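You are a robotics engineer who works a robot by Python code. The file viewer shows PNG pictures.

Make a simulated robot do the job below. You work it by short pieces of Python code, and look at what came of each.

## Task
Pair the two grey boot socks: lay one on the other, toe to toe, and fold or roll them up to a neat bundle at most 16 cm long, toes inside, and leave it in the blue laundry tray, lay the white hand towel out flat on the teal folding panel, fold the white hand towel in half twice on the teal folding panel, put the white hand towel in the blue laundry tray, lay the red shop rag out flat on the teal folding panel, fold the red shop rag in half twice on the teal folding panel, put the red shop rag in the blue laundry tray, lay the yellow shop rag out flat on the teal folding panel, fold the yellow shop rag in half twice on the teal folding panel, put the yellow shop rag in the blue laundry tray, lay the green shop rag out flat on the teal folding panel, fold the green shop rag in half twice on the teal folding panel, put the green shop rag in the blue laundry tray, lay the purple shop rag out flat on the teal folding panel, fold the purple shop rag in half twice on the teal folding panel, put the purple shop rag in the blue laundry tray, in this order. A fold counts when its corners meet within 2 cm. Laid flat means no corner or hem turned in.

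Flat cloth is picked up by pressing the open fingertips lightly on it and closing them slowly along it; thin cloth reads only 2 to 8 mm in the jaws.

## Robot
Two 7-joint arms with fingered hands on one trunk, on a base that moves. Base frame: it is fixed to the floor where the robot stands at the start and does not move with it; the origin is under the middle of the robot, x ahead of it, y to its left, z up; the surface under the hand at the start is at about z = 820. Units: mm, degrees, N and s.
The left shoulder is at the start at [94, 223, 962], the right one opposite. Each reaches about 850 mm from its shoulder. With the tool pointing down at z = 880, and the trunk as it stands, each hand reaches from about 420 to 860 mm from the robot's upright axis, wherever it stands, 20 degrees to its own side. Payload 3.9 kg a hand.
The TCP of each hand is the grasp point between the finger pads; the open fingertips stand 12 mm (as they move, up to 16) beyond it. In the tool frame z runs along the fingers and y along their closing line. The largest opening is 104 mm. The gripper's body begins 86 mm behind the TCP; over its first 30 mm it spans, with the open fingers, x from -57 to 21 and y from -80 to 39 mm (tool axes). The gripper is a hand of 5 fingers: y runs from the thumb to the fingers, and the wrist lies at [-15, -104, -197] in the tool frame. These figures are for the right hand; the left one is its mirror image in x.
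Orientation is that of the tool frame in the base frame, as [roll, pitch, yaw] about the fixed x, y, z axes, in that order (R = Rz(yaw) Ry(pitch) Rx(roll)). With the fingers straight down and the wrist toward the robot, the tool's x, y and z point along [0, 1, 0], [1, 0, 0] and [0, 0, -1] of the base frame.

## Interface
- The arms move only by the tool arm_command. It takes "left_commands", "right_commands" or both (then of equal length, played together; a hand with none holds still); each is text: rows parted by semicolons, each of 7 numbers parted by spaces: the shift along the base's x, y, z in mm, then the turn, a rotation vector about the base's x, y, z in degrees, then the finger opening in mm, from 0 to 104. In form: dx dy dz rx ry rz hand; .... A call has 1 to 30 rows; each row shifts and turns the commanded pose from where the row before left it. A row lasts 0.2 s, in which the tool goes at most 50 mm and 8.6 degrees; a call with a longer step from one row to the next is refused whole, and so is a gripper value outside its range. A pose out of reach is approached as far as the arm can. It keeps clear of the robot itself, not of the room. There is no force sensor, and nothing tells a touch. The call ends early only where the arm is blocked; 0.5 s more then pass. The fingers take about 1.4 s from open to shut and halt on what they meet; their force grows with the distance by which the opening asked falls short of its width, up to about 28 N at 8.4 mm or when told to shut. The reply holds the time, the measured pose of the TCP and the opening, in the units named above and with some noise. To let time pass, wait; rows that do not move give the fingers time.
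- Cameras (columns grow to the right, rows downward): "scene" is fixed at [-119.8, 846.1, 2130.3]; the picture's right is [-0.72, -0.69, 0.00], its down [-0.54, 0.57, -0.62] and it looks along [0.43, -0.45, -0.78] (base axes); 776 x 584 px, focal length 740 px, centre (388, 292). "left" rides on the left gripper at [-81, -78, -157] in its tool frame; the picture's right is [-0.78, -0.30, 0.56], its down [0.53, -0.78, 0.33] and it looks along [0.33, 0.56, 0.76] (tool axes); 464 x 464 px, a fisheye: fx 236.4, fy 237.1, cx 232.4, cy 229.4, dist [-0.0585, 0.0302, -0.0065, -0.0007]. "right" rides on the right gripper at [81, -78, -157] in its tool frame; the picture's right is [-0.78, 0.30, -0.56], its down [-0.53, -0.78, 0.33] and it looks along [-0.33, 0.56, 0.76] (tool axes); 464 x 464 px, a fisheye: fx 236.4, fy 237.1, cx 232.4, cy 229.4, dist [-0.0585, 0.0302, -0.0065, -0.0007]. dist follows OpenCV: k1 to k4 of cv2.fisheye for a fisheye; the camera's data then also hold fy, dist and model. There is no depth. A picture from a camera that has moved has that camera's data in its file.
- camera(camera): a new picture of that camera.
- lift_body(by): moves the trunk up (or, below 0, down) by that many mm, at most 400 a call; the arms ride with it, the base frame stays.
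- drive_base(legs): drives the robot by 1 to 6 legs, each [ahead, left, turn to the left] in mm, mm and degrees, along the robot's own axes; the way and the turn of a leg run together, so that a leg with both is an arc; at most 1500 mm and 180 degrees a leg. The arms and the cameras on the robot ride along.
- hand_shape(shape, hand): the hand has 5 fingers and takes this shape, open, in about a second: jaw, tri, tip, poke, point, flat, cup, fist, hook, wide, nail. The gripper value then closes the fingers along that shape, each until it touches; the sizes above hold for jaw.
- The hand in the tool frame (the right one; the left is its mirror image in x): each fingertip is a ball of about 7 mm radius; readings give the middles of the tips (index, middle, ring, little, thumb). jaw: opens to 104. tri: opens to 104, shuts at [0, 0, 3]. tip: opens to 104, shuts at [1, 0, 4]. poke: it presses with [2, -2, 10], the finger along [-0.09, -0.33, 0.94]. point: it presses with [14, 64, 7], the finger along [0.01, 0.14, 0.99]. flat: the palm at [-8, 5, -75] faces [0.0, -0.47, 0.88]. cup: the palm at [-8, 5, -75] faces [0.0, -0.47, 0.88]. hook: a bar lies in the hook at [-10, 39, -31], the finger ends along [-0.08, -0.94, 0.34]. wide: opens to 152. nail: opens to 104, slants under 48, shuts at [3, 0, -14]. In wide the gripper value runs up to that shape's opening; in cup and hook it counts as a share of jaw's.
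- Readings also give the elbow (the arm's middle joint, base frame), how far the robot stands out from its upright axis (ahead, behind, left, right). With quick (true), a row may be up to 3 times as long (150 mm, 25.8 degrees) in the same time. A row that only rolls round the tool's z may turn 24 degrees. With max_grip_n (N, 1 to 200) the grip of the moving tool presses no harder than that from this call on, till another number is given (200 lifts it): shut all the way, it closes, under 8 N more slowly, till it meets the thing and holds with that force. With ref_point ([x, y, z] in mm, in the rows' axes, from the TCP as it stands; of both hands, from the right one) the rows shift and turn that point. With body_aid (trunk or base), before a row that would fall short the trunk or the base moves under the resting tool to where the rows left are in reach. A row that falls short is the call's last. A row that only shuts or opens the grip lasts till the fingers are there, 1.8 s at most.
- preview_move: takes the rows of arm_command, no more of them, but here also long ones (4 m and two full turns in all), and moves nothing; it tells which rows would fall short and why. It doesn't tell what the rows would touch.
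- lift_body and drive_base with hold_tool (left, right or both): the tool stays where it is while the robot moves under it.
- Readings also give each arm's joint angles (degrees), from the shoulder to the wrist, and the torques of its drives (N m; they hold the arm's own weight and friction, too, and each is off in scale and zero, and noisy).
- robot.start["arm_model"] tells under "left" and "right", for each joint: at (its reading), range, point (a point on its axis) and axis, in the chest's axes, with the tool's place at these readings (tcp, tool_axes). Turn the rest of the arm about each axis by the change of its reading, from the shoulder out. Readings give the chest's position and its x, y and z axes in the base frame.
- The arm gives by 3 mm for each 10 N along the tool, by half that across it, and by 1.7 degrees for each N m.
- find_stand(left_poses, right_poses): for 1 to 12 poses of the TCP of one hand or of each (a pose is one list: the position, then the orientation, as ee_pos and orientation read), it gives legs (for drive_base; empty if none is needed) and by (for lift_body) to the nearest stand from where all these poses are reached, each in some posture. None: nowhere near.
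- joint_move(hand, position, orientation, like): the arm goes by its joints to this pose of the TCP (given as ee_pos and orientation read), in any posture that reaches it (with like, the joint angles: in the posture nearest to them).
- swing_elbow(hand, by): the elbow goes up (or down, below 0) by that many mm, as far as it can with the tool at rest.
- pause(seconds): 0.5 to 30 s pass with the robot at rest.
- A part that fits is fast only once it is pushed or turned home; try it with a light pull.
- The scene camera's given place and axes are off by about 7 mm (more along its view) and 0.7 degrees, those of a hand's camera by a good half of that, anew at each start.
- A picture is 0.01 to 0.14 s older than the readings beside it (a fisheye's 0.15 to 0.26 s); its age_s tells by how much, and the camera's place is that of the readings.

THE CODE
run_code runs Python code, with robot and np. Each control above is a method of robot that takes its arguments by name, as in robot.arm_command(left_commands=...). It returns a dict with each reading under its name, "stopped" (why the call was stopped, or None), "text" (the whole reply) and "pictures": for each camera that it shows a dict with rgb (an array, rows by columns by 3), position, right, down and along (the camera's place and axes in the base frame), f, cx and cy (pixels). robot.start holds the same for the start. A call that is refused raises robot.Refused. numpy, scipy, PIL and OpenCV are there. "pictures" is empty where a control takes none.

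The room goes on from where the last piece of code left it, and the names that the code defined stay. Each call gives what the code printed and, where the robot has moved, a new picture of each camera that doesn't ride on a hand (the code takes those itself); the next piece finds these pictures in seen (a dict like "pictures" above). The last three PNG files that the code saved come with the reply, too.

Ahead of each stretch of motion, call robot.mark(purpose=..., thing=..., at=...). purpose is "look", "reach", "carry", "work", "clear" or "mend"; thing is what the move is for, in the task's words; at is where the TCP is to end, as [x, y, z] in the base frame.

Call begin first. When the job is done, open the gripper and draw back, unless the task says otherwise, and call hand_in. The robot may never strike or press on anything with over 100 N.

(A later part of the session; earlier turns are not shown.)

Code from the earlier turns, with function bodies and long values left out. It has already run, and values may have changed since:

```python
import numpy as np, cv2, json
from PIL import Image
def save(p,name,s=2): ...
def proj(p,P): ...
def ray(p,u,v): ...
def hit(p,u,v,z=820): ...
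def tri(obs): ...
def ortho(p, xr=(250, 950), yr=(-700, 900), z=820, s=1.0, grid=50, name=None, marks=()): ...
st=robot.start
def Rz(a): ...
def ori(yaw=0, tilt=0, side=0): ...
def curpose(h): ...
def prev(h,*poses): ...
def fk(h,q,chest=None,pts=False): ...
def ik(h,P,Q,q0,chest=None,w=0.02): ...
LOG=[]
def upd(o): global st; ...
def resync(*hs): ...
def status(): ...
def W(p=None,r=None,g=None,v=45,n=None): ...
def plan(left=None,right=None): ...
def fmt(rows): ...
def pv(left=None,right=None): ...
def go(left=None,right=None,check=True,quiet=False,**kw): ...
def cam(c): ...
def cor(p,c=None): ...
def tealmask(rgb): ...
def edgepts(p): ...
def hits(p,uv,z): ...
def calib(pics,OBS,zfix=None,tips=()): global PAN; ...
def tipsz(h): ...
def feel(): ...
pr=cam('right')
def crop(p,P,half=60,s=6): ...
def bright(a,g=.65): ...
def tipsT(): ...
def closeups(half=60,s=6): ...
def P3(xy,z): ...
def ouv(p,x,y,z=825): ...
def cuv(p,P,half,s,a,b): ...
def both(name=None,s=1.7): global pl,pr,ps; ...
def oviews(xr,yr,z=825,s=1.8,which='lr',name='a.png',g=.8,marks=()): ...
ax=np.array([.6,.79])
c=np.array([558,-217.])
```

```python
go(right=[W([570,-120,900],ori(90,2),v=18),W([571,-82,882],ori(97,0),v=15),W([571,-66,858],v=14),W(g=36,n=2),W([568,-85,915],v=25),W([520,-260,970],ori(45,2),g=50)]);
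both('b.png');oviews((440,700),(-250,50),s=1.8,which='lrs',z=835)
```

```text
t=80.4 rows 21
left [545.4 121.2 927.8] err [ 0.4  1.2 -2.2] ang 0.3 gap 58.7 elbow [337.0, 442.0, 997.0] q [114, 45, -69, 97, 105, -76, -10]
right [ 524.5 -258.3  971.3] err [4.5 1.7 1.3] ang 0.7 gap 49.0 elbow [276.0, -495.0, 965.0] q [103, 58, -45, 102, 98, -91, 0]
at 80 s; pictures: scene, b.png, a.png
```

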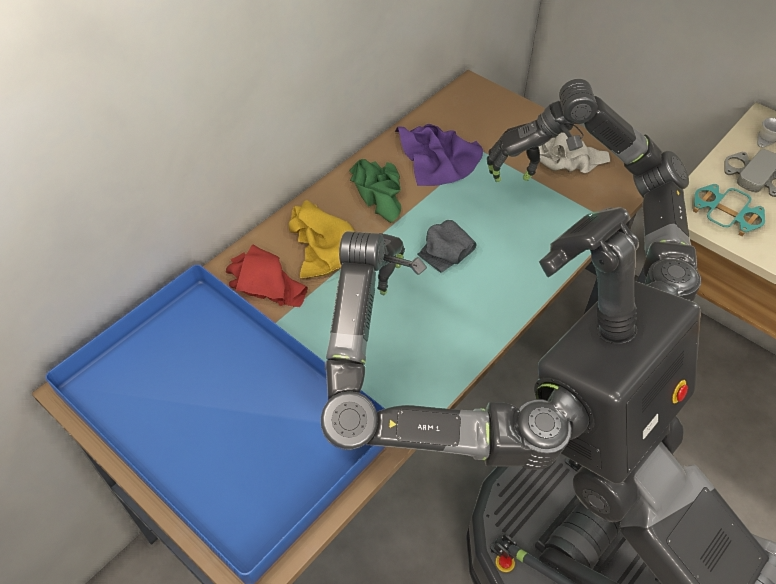

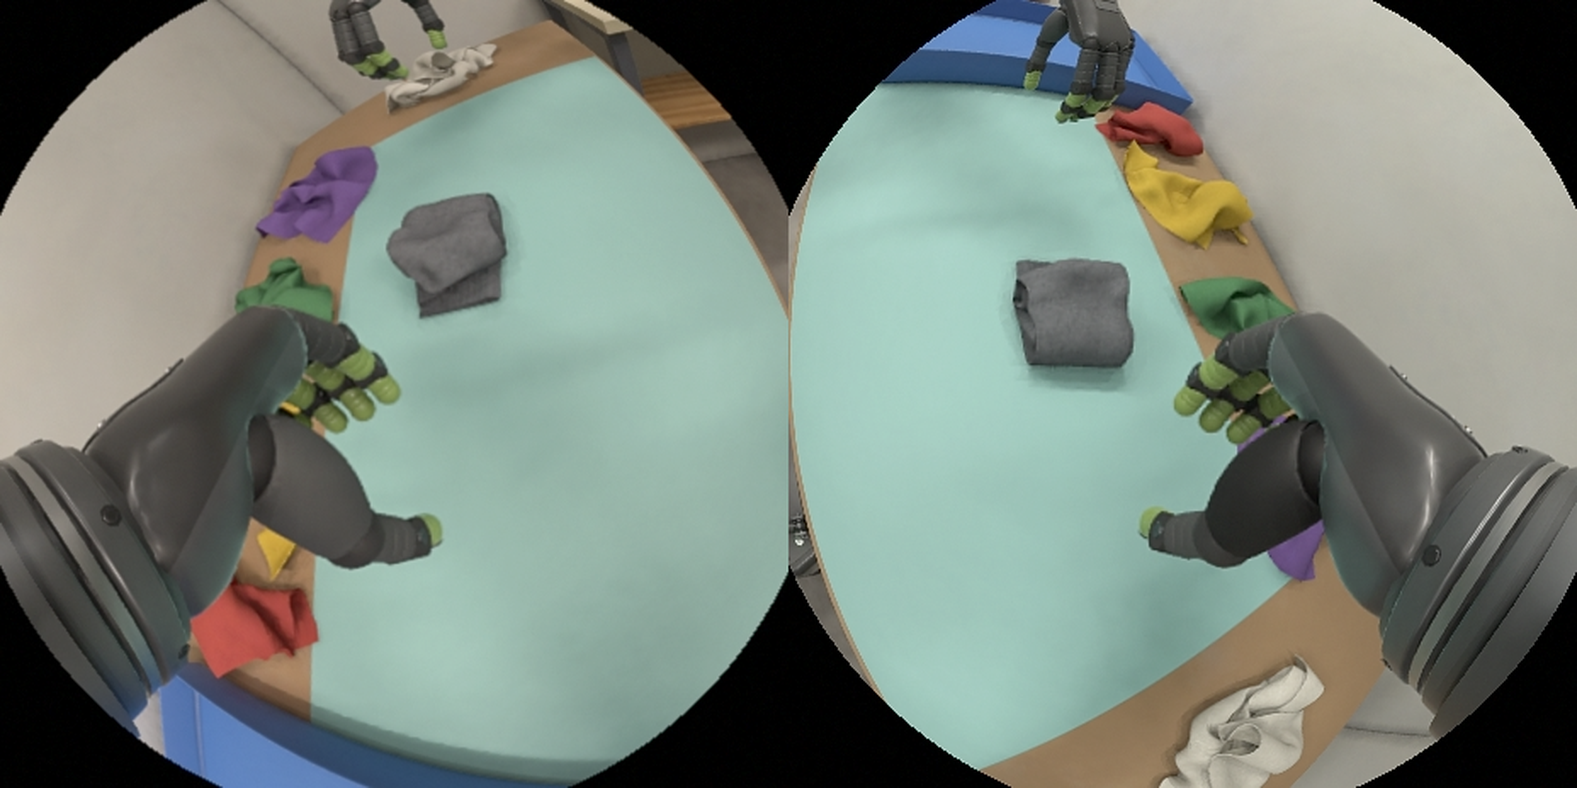

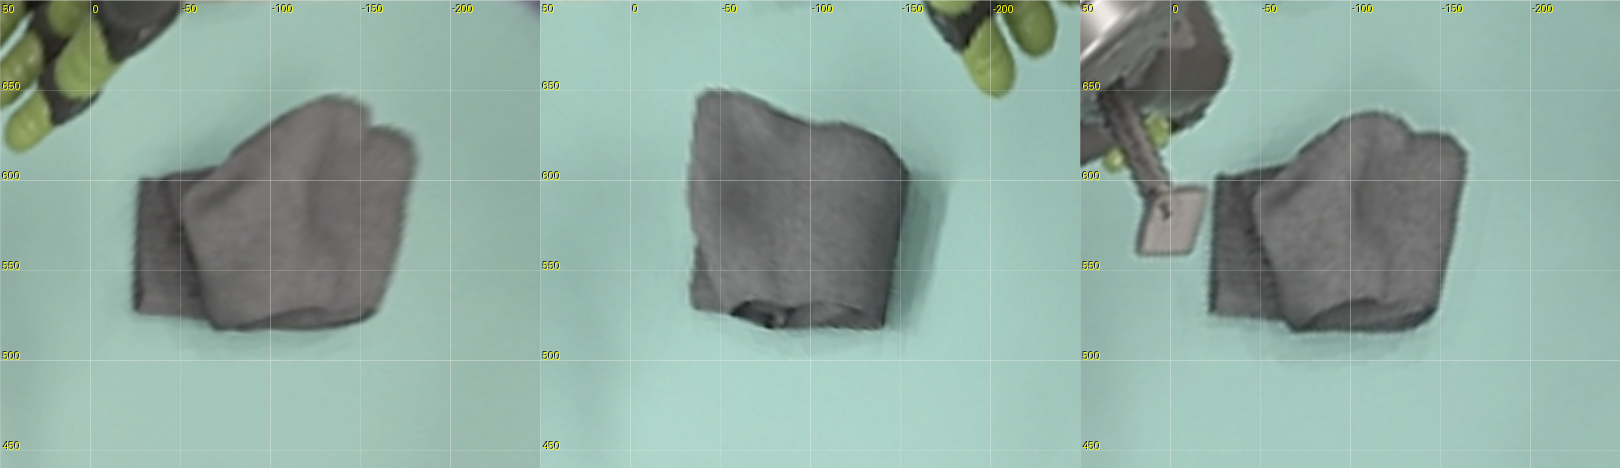

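```python
print(pv(left=[W([562,-92,900],ori(-88,1),104),W([562,-92,832]),W([562,-92,940]),W([420,640,940],ori(-10,0)),W([410,645,840])]))
robot.mark(purpose='reach',thing='grey boot socks',at=[562,-92,832])
go(left=[W([562,-80,900],ori(-90,1),104,n=6),W([562,-92,870],v=25),W([562,-92,831],v=15),W(g=40,n=7)]);tipsT()
robot.mark(purpose='carry',thing='grey boot socks',at=[410,645,842])
go(left=[W([562,-85,900],v=20)])
both('b.png')
```

```text
every row is in reach
t=85.2 rows 18
left [562.7 -93.9 834.3] err [ 0.7 -1.9  3.3] ang 1.1 gap 84.5 elbow [419.0, 270.0, 960.0] q [106, 12, -75, 74, 104, -69, -30]
right [ 522.4 -259.8  970.5] err [2.4 0.2 0.5] ang 0.6 gap 49.0 elbow [278.0, -495.0, 966.0] q [104, 58, -46, 101, 98, -92, 0]
[[-5.4, 44.6, 5.4], [11.0, 48.1, 4.5], [26.7, 47.4, -0.3], [42.1, 48.1, -13.7], [-0.2, -33.3, 5.4]] [[5.5, 32.0, 4.4], [-11.3, 32.7, 4.1], [-28.1, 32.6, 0.3], [-43.4, 34.4, -11.6], [-0.1, -33.0, 3.0]]
t=87.0 rows 4
left [561.5 -84.2 900.1] err [-0.5  0.8  0.1] ang 0.2 gap 32.3 elbow [415.0, 266.0, 996.0] q [112, 10, -71, 71, 106, -76, -28]
right [ 522.7 -259.7  970.6] err [2.7 0.3 0.6] ang 0.6 gap 49.0 elbow [278.0, -495.0, 966.0] q [104, 58, -45, 102, 98, -92, 0]
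at 87 s; pictures: scene, b.png
```

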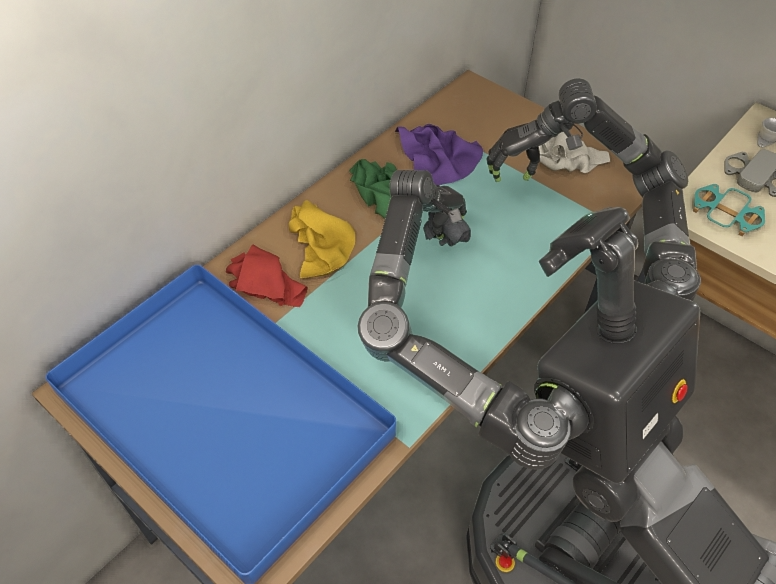

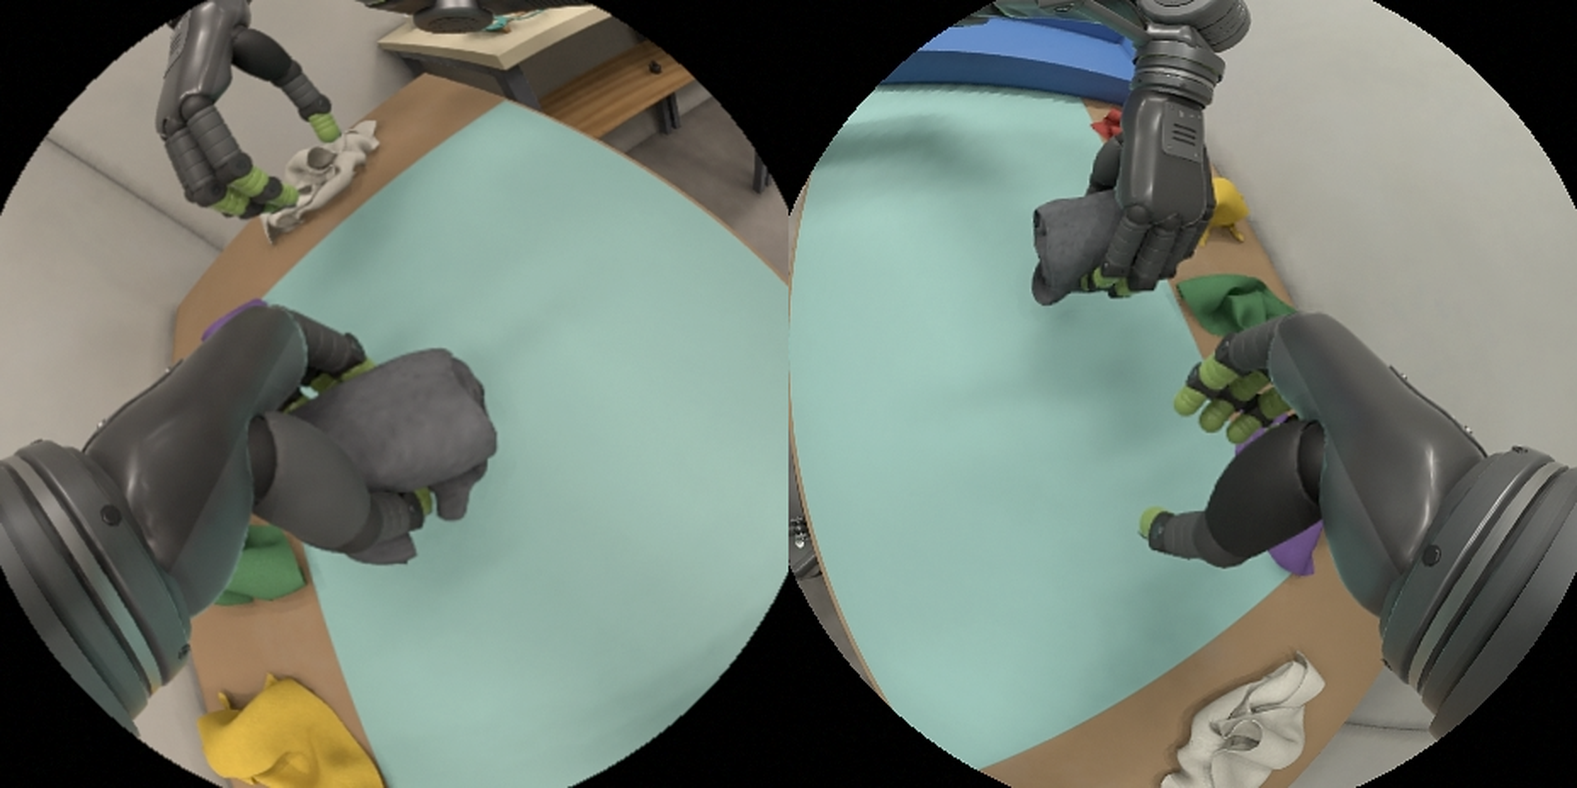

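```python
robot.mark(purpose='carry',thing='grey boot socks',at=[415,640,842])
go(left=[W([540,150,950],ori(-65,1),v=48),W([460,500,945],ori(-25,0),v=48),W([415,640,915],ori(-10,0),v=40),W([415,640,843],v=22),W(g=92,n=4)],
   right=[W([530,-400,975],ori(15,2),50),W([530,-480,975],ori(-5,2),50)])
robot.mark(purpose='clear',thing='grey boot socks',at=[450,480,960])
go(left=[W([415,640,930],v=30)])
both('b.png');oviews((300,600),(480,780),s=2.2,which='ls',z=835)
```

```text
t=94.8 rows 26
left [415.8 642.1 844.2] err [0.8 2.1 1.2] ang 0.2 gap 92.3 elbow [48.0, 549.0, 965.0] q [112, 101, -78, 80, 106, -74, -32]
right [ 530.7 -478.   974. ] err [ 0.7  2.  -1. ] ang 0.2 gap 49.0 elbow [188.0, -534.0, 973.0] q [106, 76, -49, 93, 78, -93, 18]
t=95.9 rows 3
left [413.9 640.9 930.7] err [-1.1  0.9  0.7] ang 0.4 gap 92.3 elbow [85.0, 551.0, 973.0] q [116, 94, -64, 73, 98, -91, -28]
right [ 530.8 -478.1  973.9] err [ 0.8  1.9 -1.1] ang 0.2 gap 49.0 elbow [190.0, -538.0, 972.0] q [106, 76, -49, 93, 78, -93, 18]
at 96 s; pictures: scene, b.png, a.png
```

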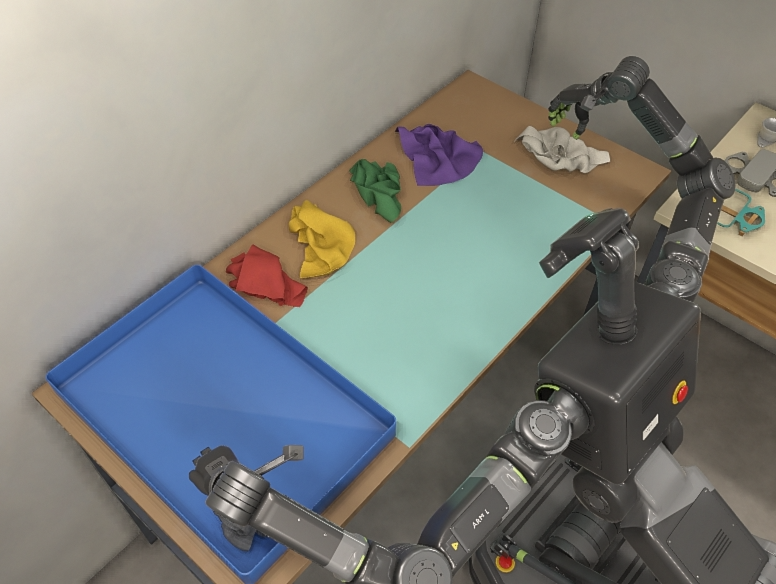

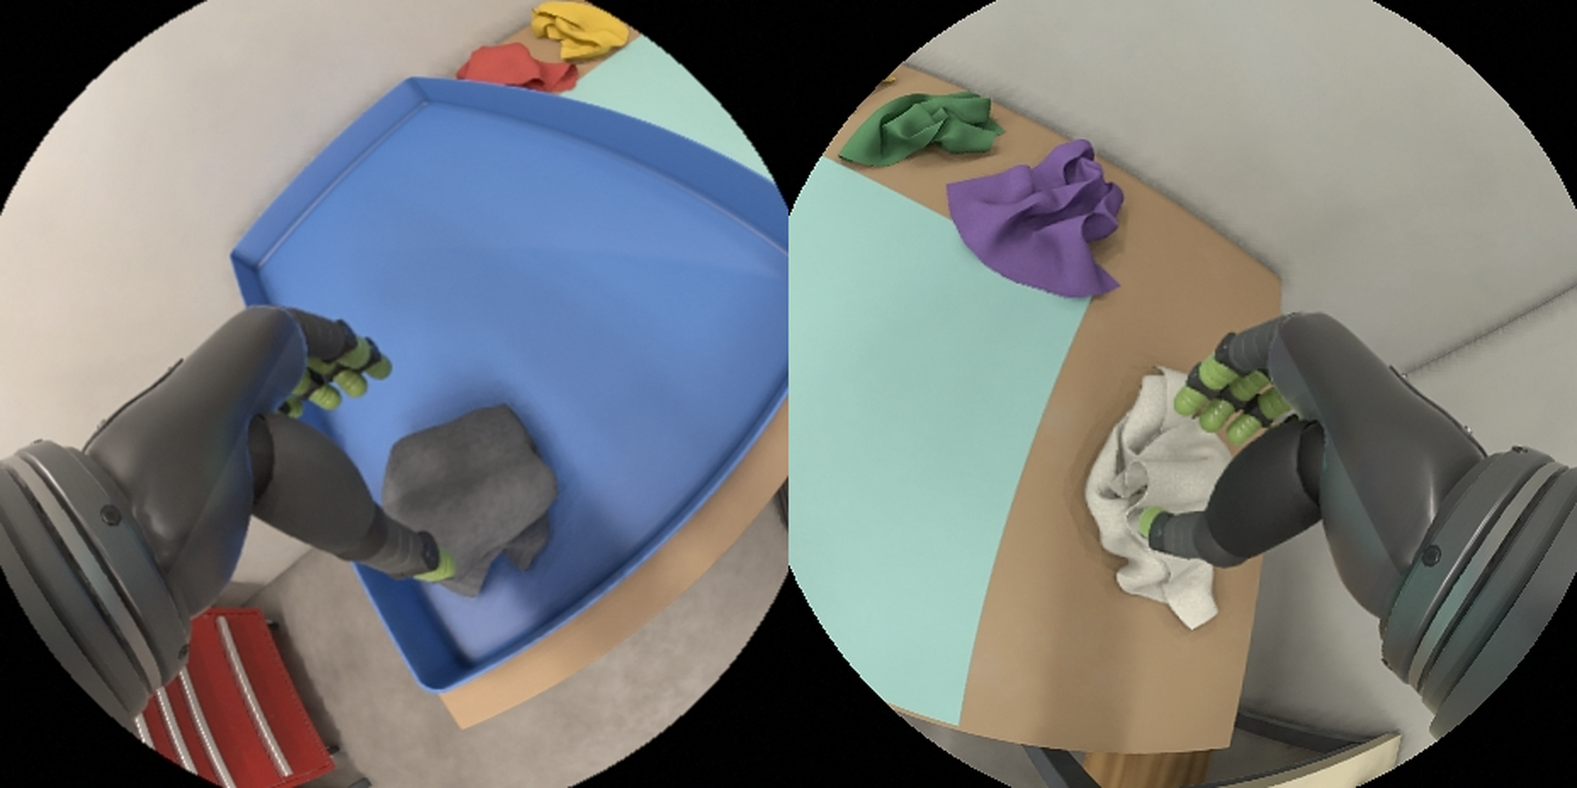

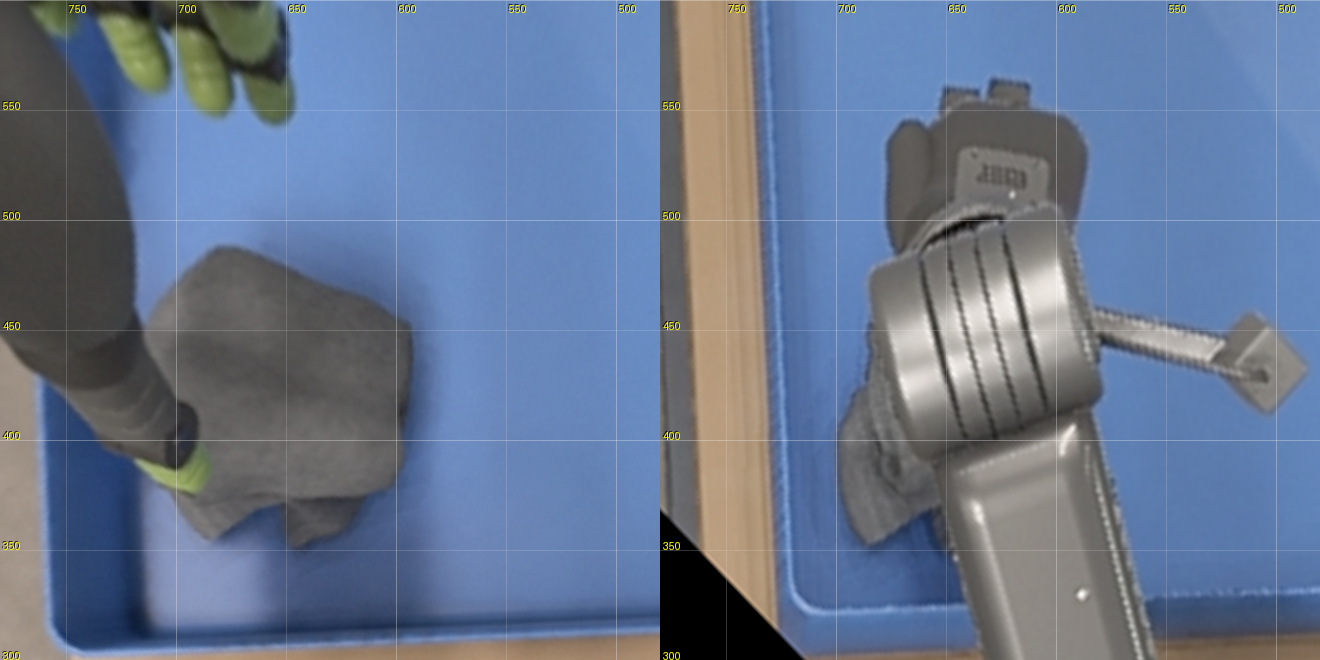

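```python
def views(P,rad,n=6,s=520,cams=None,idx=None,name='a.png',g=1.0):
    # close-ups from logged pictures, as virtual pinhole views aimed at P
    out=[]
    for i in idx:
        p=cor(LOG[i]);d=np.array(P,float)-p['position'];D=np.linalg.norm(d);d/=D
        up=np.array([1.,0,0]);r=np.cross(d,up);r/=np.linalg.norm(r);dn=np.cross(d,r)
        t=(np.arange(s)+.5-s/2)/(s/2)*rad;U,V=np.meshgrid(t,t)
        X=np.array(P)+U[...,None]*r+V[...,None]*dn;uv=proj(p,X).astype(np.float32)
        im=cv2.remap(p['rgb'],uv[...,0],uv[...,1],cv2.INTER_CUBIC);im=bright(im,g).copy()
        cv2.putText(im,'%d %s'%(i%len(LOG),p['name']),(5,18),0,.6,(255,0,0),2);out.append(im)
        VW[i%len(LOG)]=(p,np.array(P,float),r,dn,rad,s)
    k=3 if len(out)>4 or len(out)==3 else 2
    while len(out)%k: out.append(np.zeros_like(out[0]))
    Image.fromarray(np.vstack([np.hstack(out[j:j+k]) for j in range(0,len(out),k)])).save(name)
VW={}
def vuv(i,a,b):
    p,P,r,dn,rad,s=VW[i];a%=s;b%=s;X=P+(a+.5-s/2)/(s/2)*rad*r+(b+.5-s/2)/(s/2)*rad*dn;u,v=proj(p,X);return (p,u,v)
for i,p in enumerate(LOG):
    if p['name']=='right': print(i,p['position'].round(),end=' | ')
print(len(LOG))
ri=[i for i,p in enumerate(LOG) if p['name']=='right']
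views([590,-570,835],150,s=780,idx=[ri[-1],len(LOG)-1,ri[-2],ri[-5]],g=1.6)
```

```text
1 [ 398. -125. 1311.] | 5 [ 305.    4. 1136.] | 8 [290.  12. 989.] | 10 [288.  12. 990.] | 12 [ 288.   12. 1024.] | 14 [296.  34. 993.] | 16 [298.  36. 992.] | 18 [297.  36. 993.] | 20 [290.  28. 988.] | 22 [ 290.   28. 1024.] | 24 [ 443. -319. 1090.] | 27 [ 382. -285.  993.] | 29 [ 343. -296.  990.] | 31 [ 341. -298. 1053.] | 34 [ 288. -324. 1032.] | 37 [ 307. -284. 1020.] | 39 [ 308. -286. 1072.] | 41 [ 351. -251. 1031.] | 44 [ 358. -254. 1067.] | 47 [ 421. -261. 1042.] | 50 [ 406. -304. 1105.] | 53 [ 468. -234. 1052.] | 56 [ 406. -261. 1124.] | 59 [ 405. -263. 1126.] | 62 [ 456. -391. 1128.] | 64
at 96 s; pictures: a.png
```

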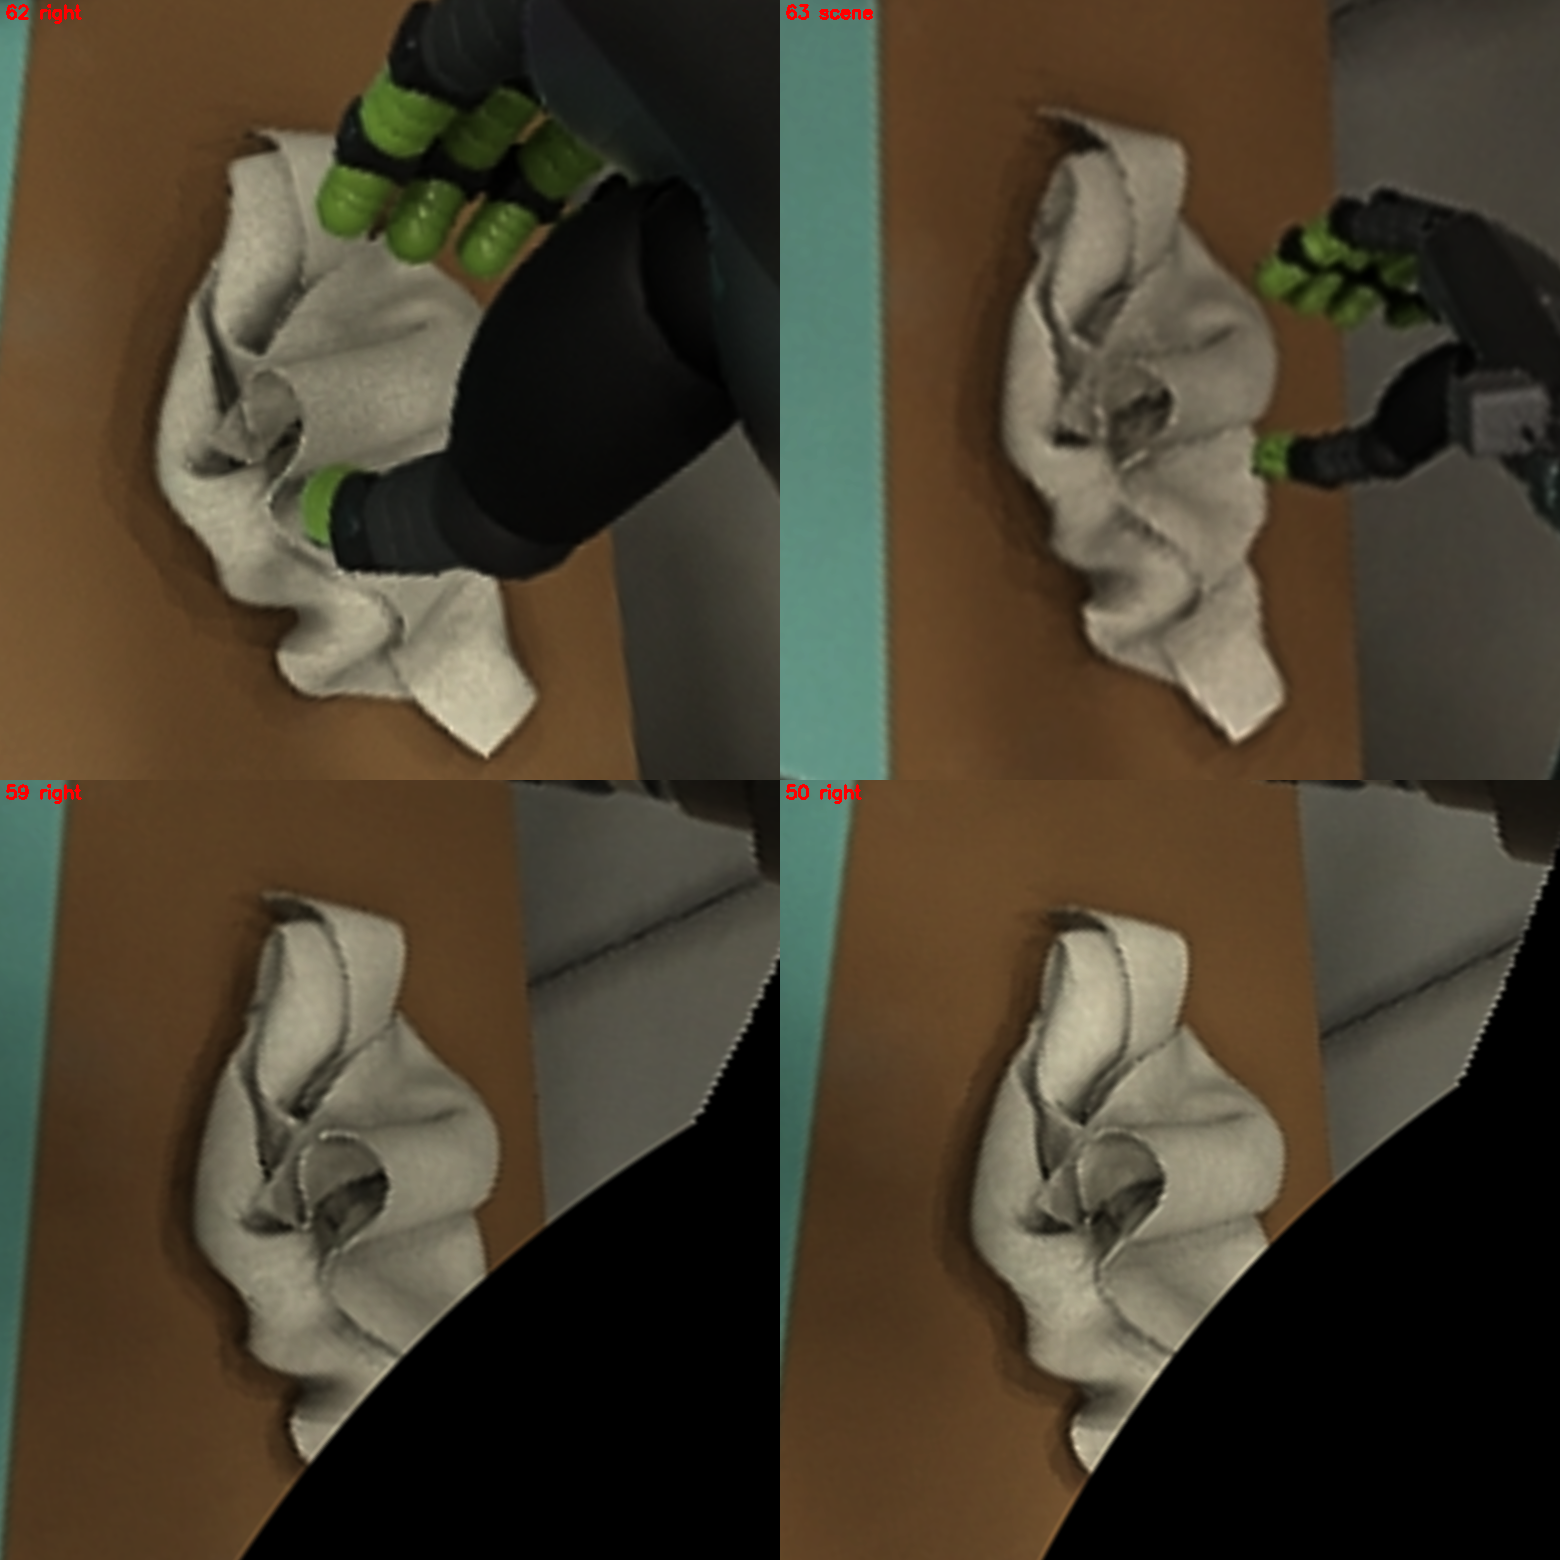

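```python
print('far tip',tri([vuv(62,247,132),vuv(63,1038,110),vuv(59,262,895),vuv(50,1040,911)]))
print('far right',tri([vuv(63,1185,148),vuv(59,400,925),vuv(50,1185,940)]))
print('near tip',tri([vuv(62,487,756),vuv(63,1235,742)]))
print('near 2',tri([vuv(62,537,695),vuv(63,1284,702)]))
print('loop top',tri([vuv(62,300,410),vuv(63,1172,395),vuv(59,388,1180)]))
views([590,-570,835],150,s=780,idx=[33,36,31,24],g=1.6)
```

```text
far tip (array([ 693. , -511.6,  820.4]), [2.1, 0.5, 0.9, 2.5])
far right (array([ 679.3, -553.1,  858.7]), [0.6, 2.9, 2.4])
near tip (array([ 458.9, -613.6,  829.8]), [0.8, 0.8])
near 2 (array([ 479.8, -636.1,  833.8]), [0.3, 0.3])
loop top (array([ 549.7, -502.5,  898.1]), [0.5, 3.2, 2.8])
at 96 s; pictures: a.png
```

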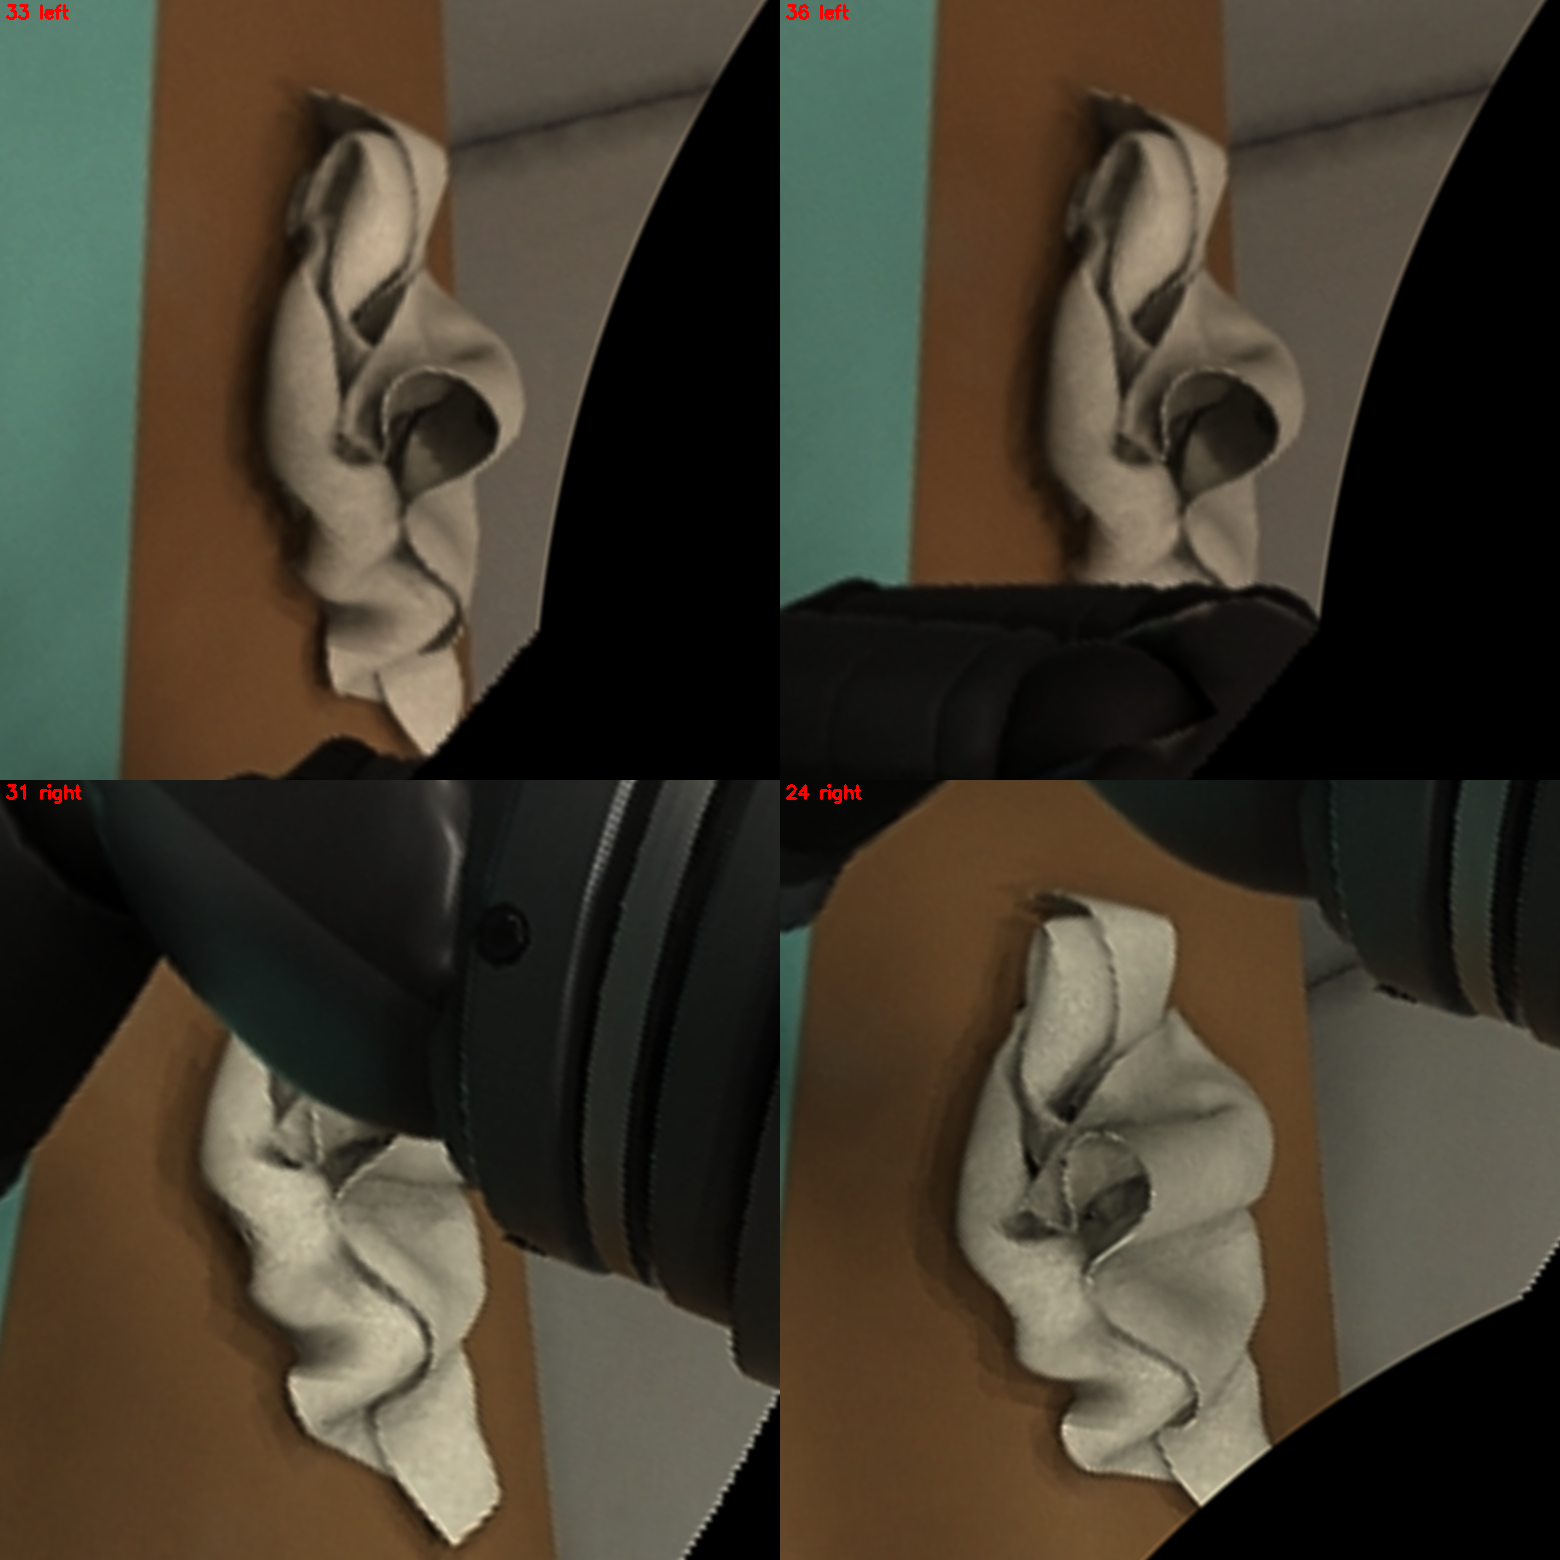

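```python
robot.mark(purpose='reach',thing='white hand towel',at=[476,-609,830])
go(right=[W([476,-609,900],ori(0,3),40),W([474,-609,855],v=30),W([474,-609,830],v=12)],left=[W([470,400,1000],ori(-35,20),50,v=48),W([470,290,1010],ori(-48,32)),W([470,220,1010],ori(-58,42))],max_grip_n=12);feel()
both();A=[crop(pr,st['right_ee_pos'],70,5)]
go(right=[W([482,-609,830],g=0,n=5),W(n=2)],quiet=True);feel();tipsT();both();A.append(crop(pr,st['right_ee_pos'],70,5))
robot.mark(purpose='carry',thing='white hand towel',at=[560,-60,1230])
go(right=[W([490,-605,880],v=17)]);both('b.png');A.append(crop(pr,st['right_ee_pos'],70,5));tipsT()
Image.fromarray(np.hstack(A)).resize((1575,525)).save('a.png')
```

```text
t=98.7 rows 12
left [ 471.2  219.9 1012.1] err [ 1.2 -0.1  2.1] ang 0.3 gap 49.5 elbow [131.0, 548.0, 970.0] q [105, 86, -62, 119, 139, -40, -34]
right [ 476.3 -611.5  833.5] err [ 2.3 -2.5  3.5] ang 0.3 gap 40.2 elbow [70.0, -552.0, 983.0] q [86, 98, -62, 87, 100, -59, -12]
left cmdz 1010.0 z 1012.1 tips [1022.9 1023.3 1026.9 1037.5  980.5] gap 49.5 tq [7.26, -0.24, 6.08, -0.83, 0.36, 1.13, 0.09]
right cmdz 830.0 z 833.5 tips [824.1 824.2 828.1 839.4 821.9] gap 40.2 tq [2.32, 5.26, 6.41, -0.26, 0.0, 0.25, -0.12]
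left cmdz 1010.0 z 1012.1 tips [1022.9 1023.3 1026.9 1037.5  980.5] gap 49.5 tq [6.89, 0.34, 5.92, -0.86, 0.33, 1.02, 0.03]
right cmdz 830.0 z 831.0 tips [821.4 822.5 824.9 836.3 824.8] gap 14.0 tq [3.93, 6.16, 7.26, -0.17, 0.21, 0.39, -0.06]
[[-5.1, 31.4, 4.3], [10.6, 31.9, 4.2], [26.8, 32.7, 0.1], [42.4, 35.1, -12.0], [0.2, -33.5, 3.0]] [[7.0, 11.2, 3.2], [-10.7, 11.7, 2.2], [-27.6, 10.7, -0.3], [-42.9, 12.8, -11.6], [1.0, -4.1, -1.0]]
t=102.0 rows 3
left [ 471.5  219.6 1012.2] err [ 1.5 -0.4  2.2] ang 0.3 gap 49.5 elbow [131.0, 548.0, 970.0] q [105, 86, -62, 119, 139, -40, -34]
right [ 492.6 -606.6  880.5] err [ 2.6 -1.6  0.5] ang 0.2 gap 7.3 elbow [100.0, -549.0, 973.0] q [90, 92, -53, 82, 95, -70, -10]
[[-5.1, 31.4, 4.3], [10.6, 31.9, 4.2], [26.8, 32.7, 0.1], [42.4, 35.1, -12.0], [0.2, -33.5, 3.0]] [[5.8, 11.8, 4.5], [-11.4, 9.8, 3.0], [-28.1, 6.6, 0.2], [-42.9, 8.9, -12.1], [1.1, -3.6, 0.1]]
at 103 s; pictures: scene, b.png, a.png
```

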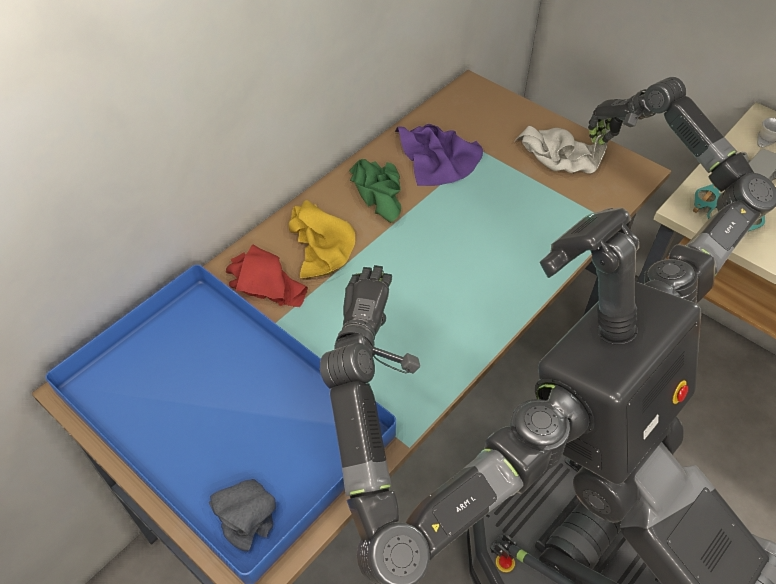

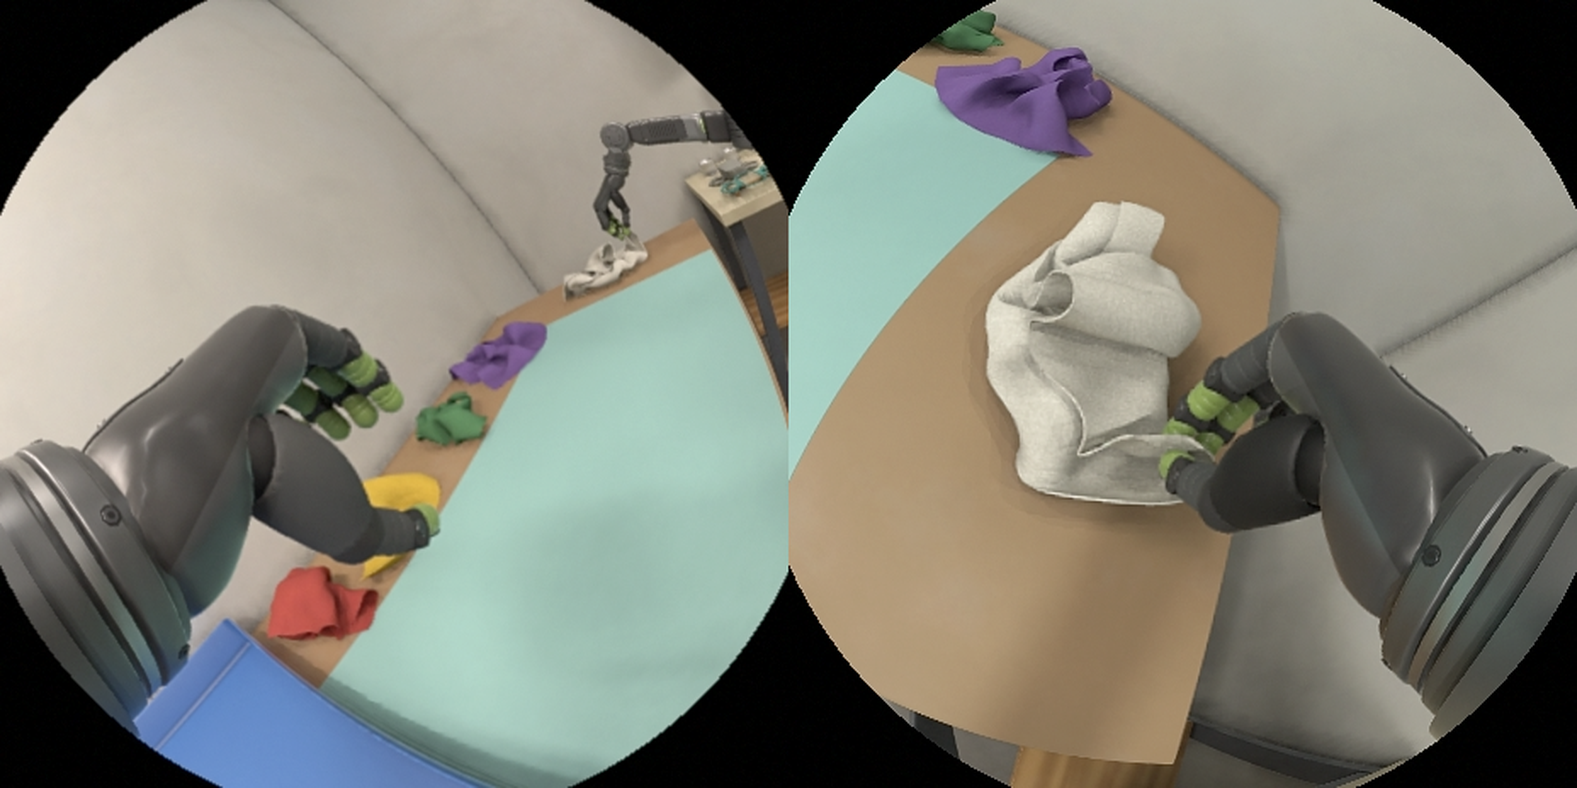

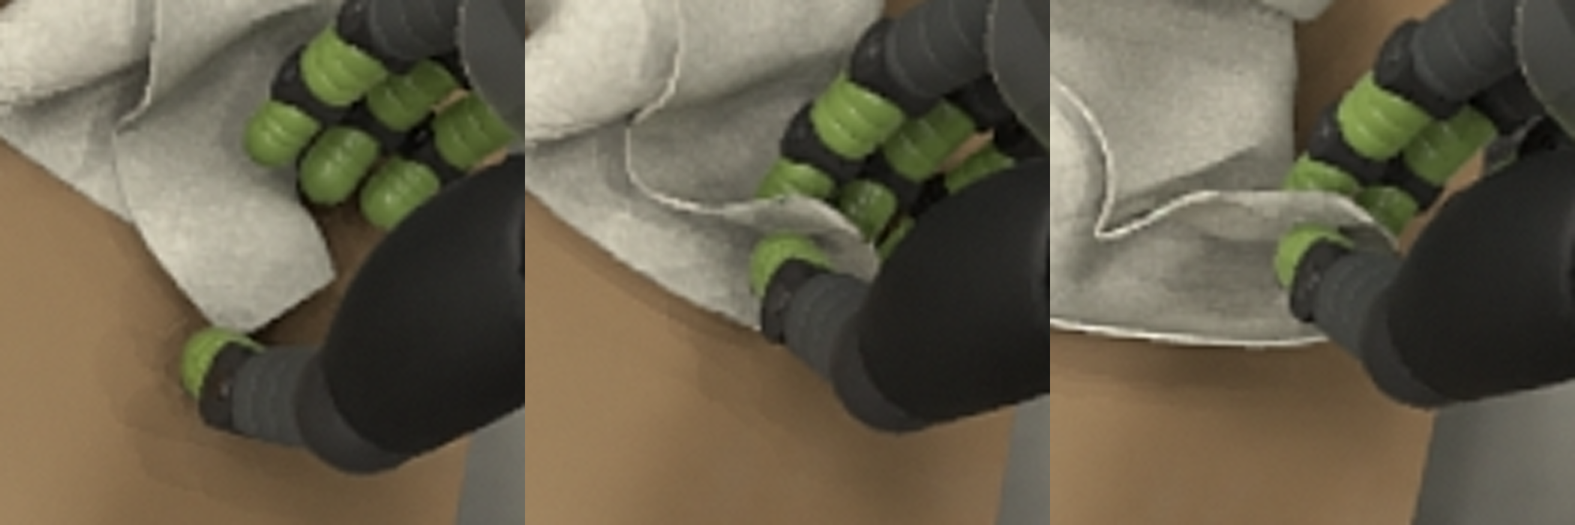

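```python
go(right=[W([510,-560,1050],ori(8,15),v=45),W([540,-400,1200],ori(25,35),v=45),W([560,-110,1260],ori(45,45),v=40)])
upd(robot.pause(seconds=1.0))
both('b.png');tipsT()
views([560,-110,1050],280,s=520,idx=[len(LOG)-3,len(LOG)-2,len(LOG)-1],g=1.3)
```

```text
t=108.0 rows 17
left [ 470.7  221.2 1012.1] err [0.7 1.2 2.1] ang 0.3 gap 49.5 elbow [129.0, 549.0, 975.0] q [104, 87, -63, 119, 139, -40, -34]
right [ 563.  -109.6 1257.7] err [ 3.   0.4 -2.3] ang 0.1 gap 6.9 elbow [353.0, -398.0, 1058.0] q [123, 35, -38, 86, 84, -71, 12]
[[-5.1, 31.4, 4.3], [10.6, 31.9, 4.2], [26.8, 32.7, 0.1], [42.4, 35.1, -12.0], [0.2, -33.5, 3.0]] [[5.8, 10.3, 4.0], [-11.2, 9.4, 2.6], [-28.1, 6.6, 0.2], [-42.7, 7.5, -11.7], [2.4, -4.0, 0.8]]
at 110 s; pictures: scene, b.png, a.png
```

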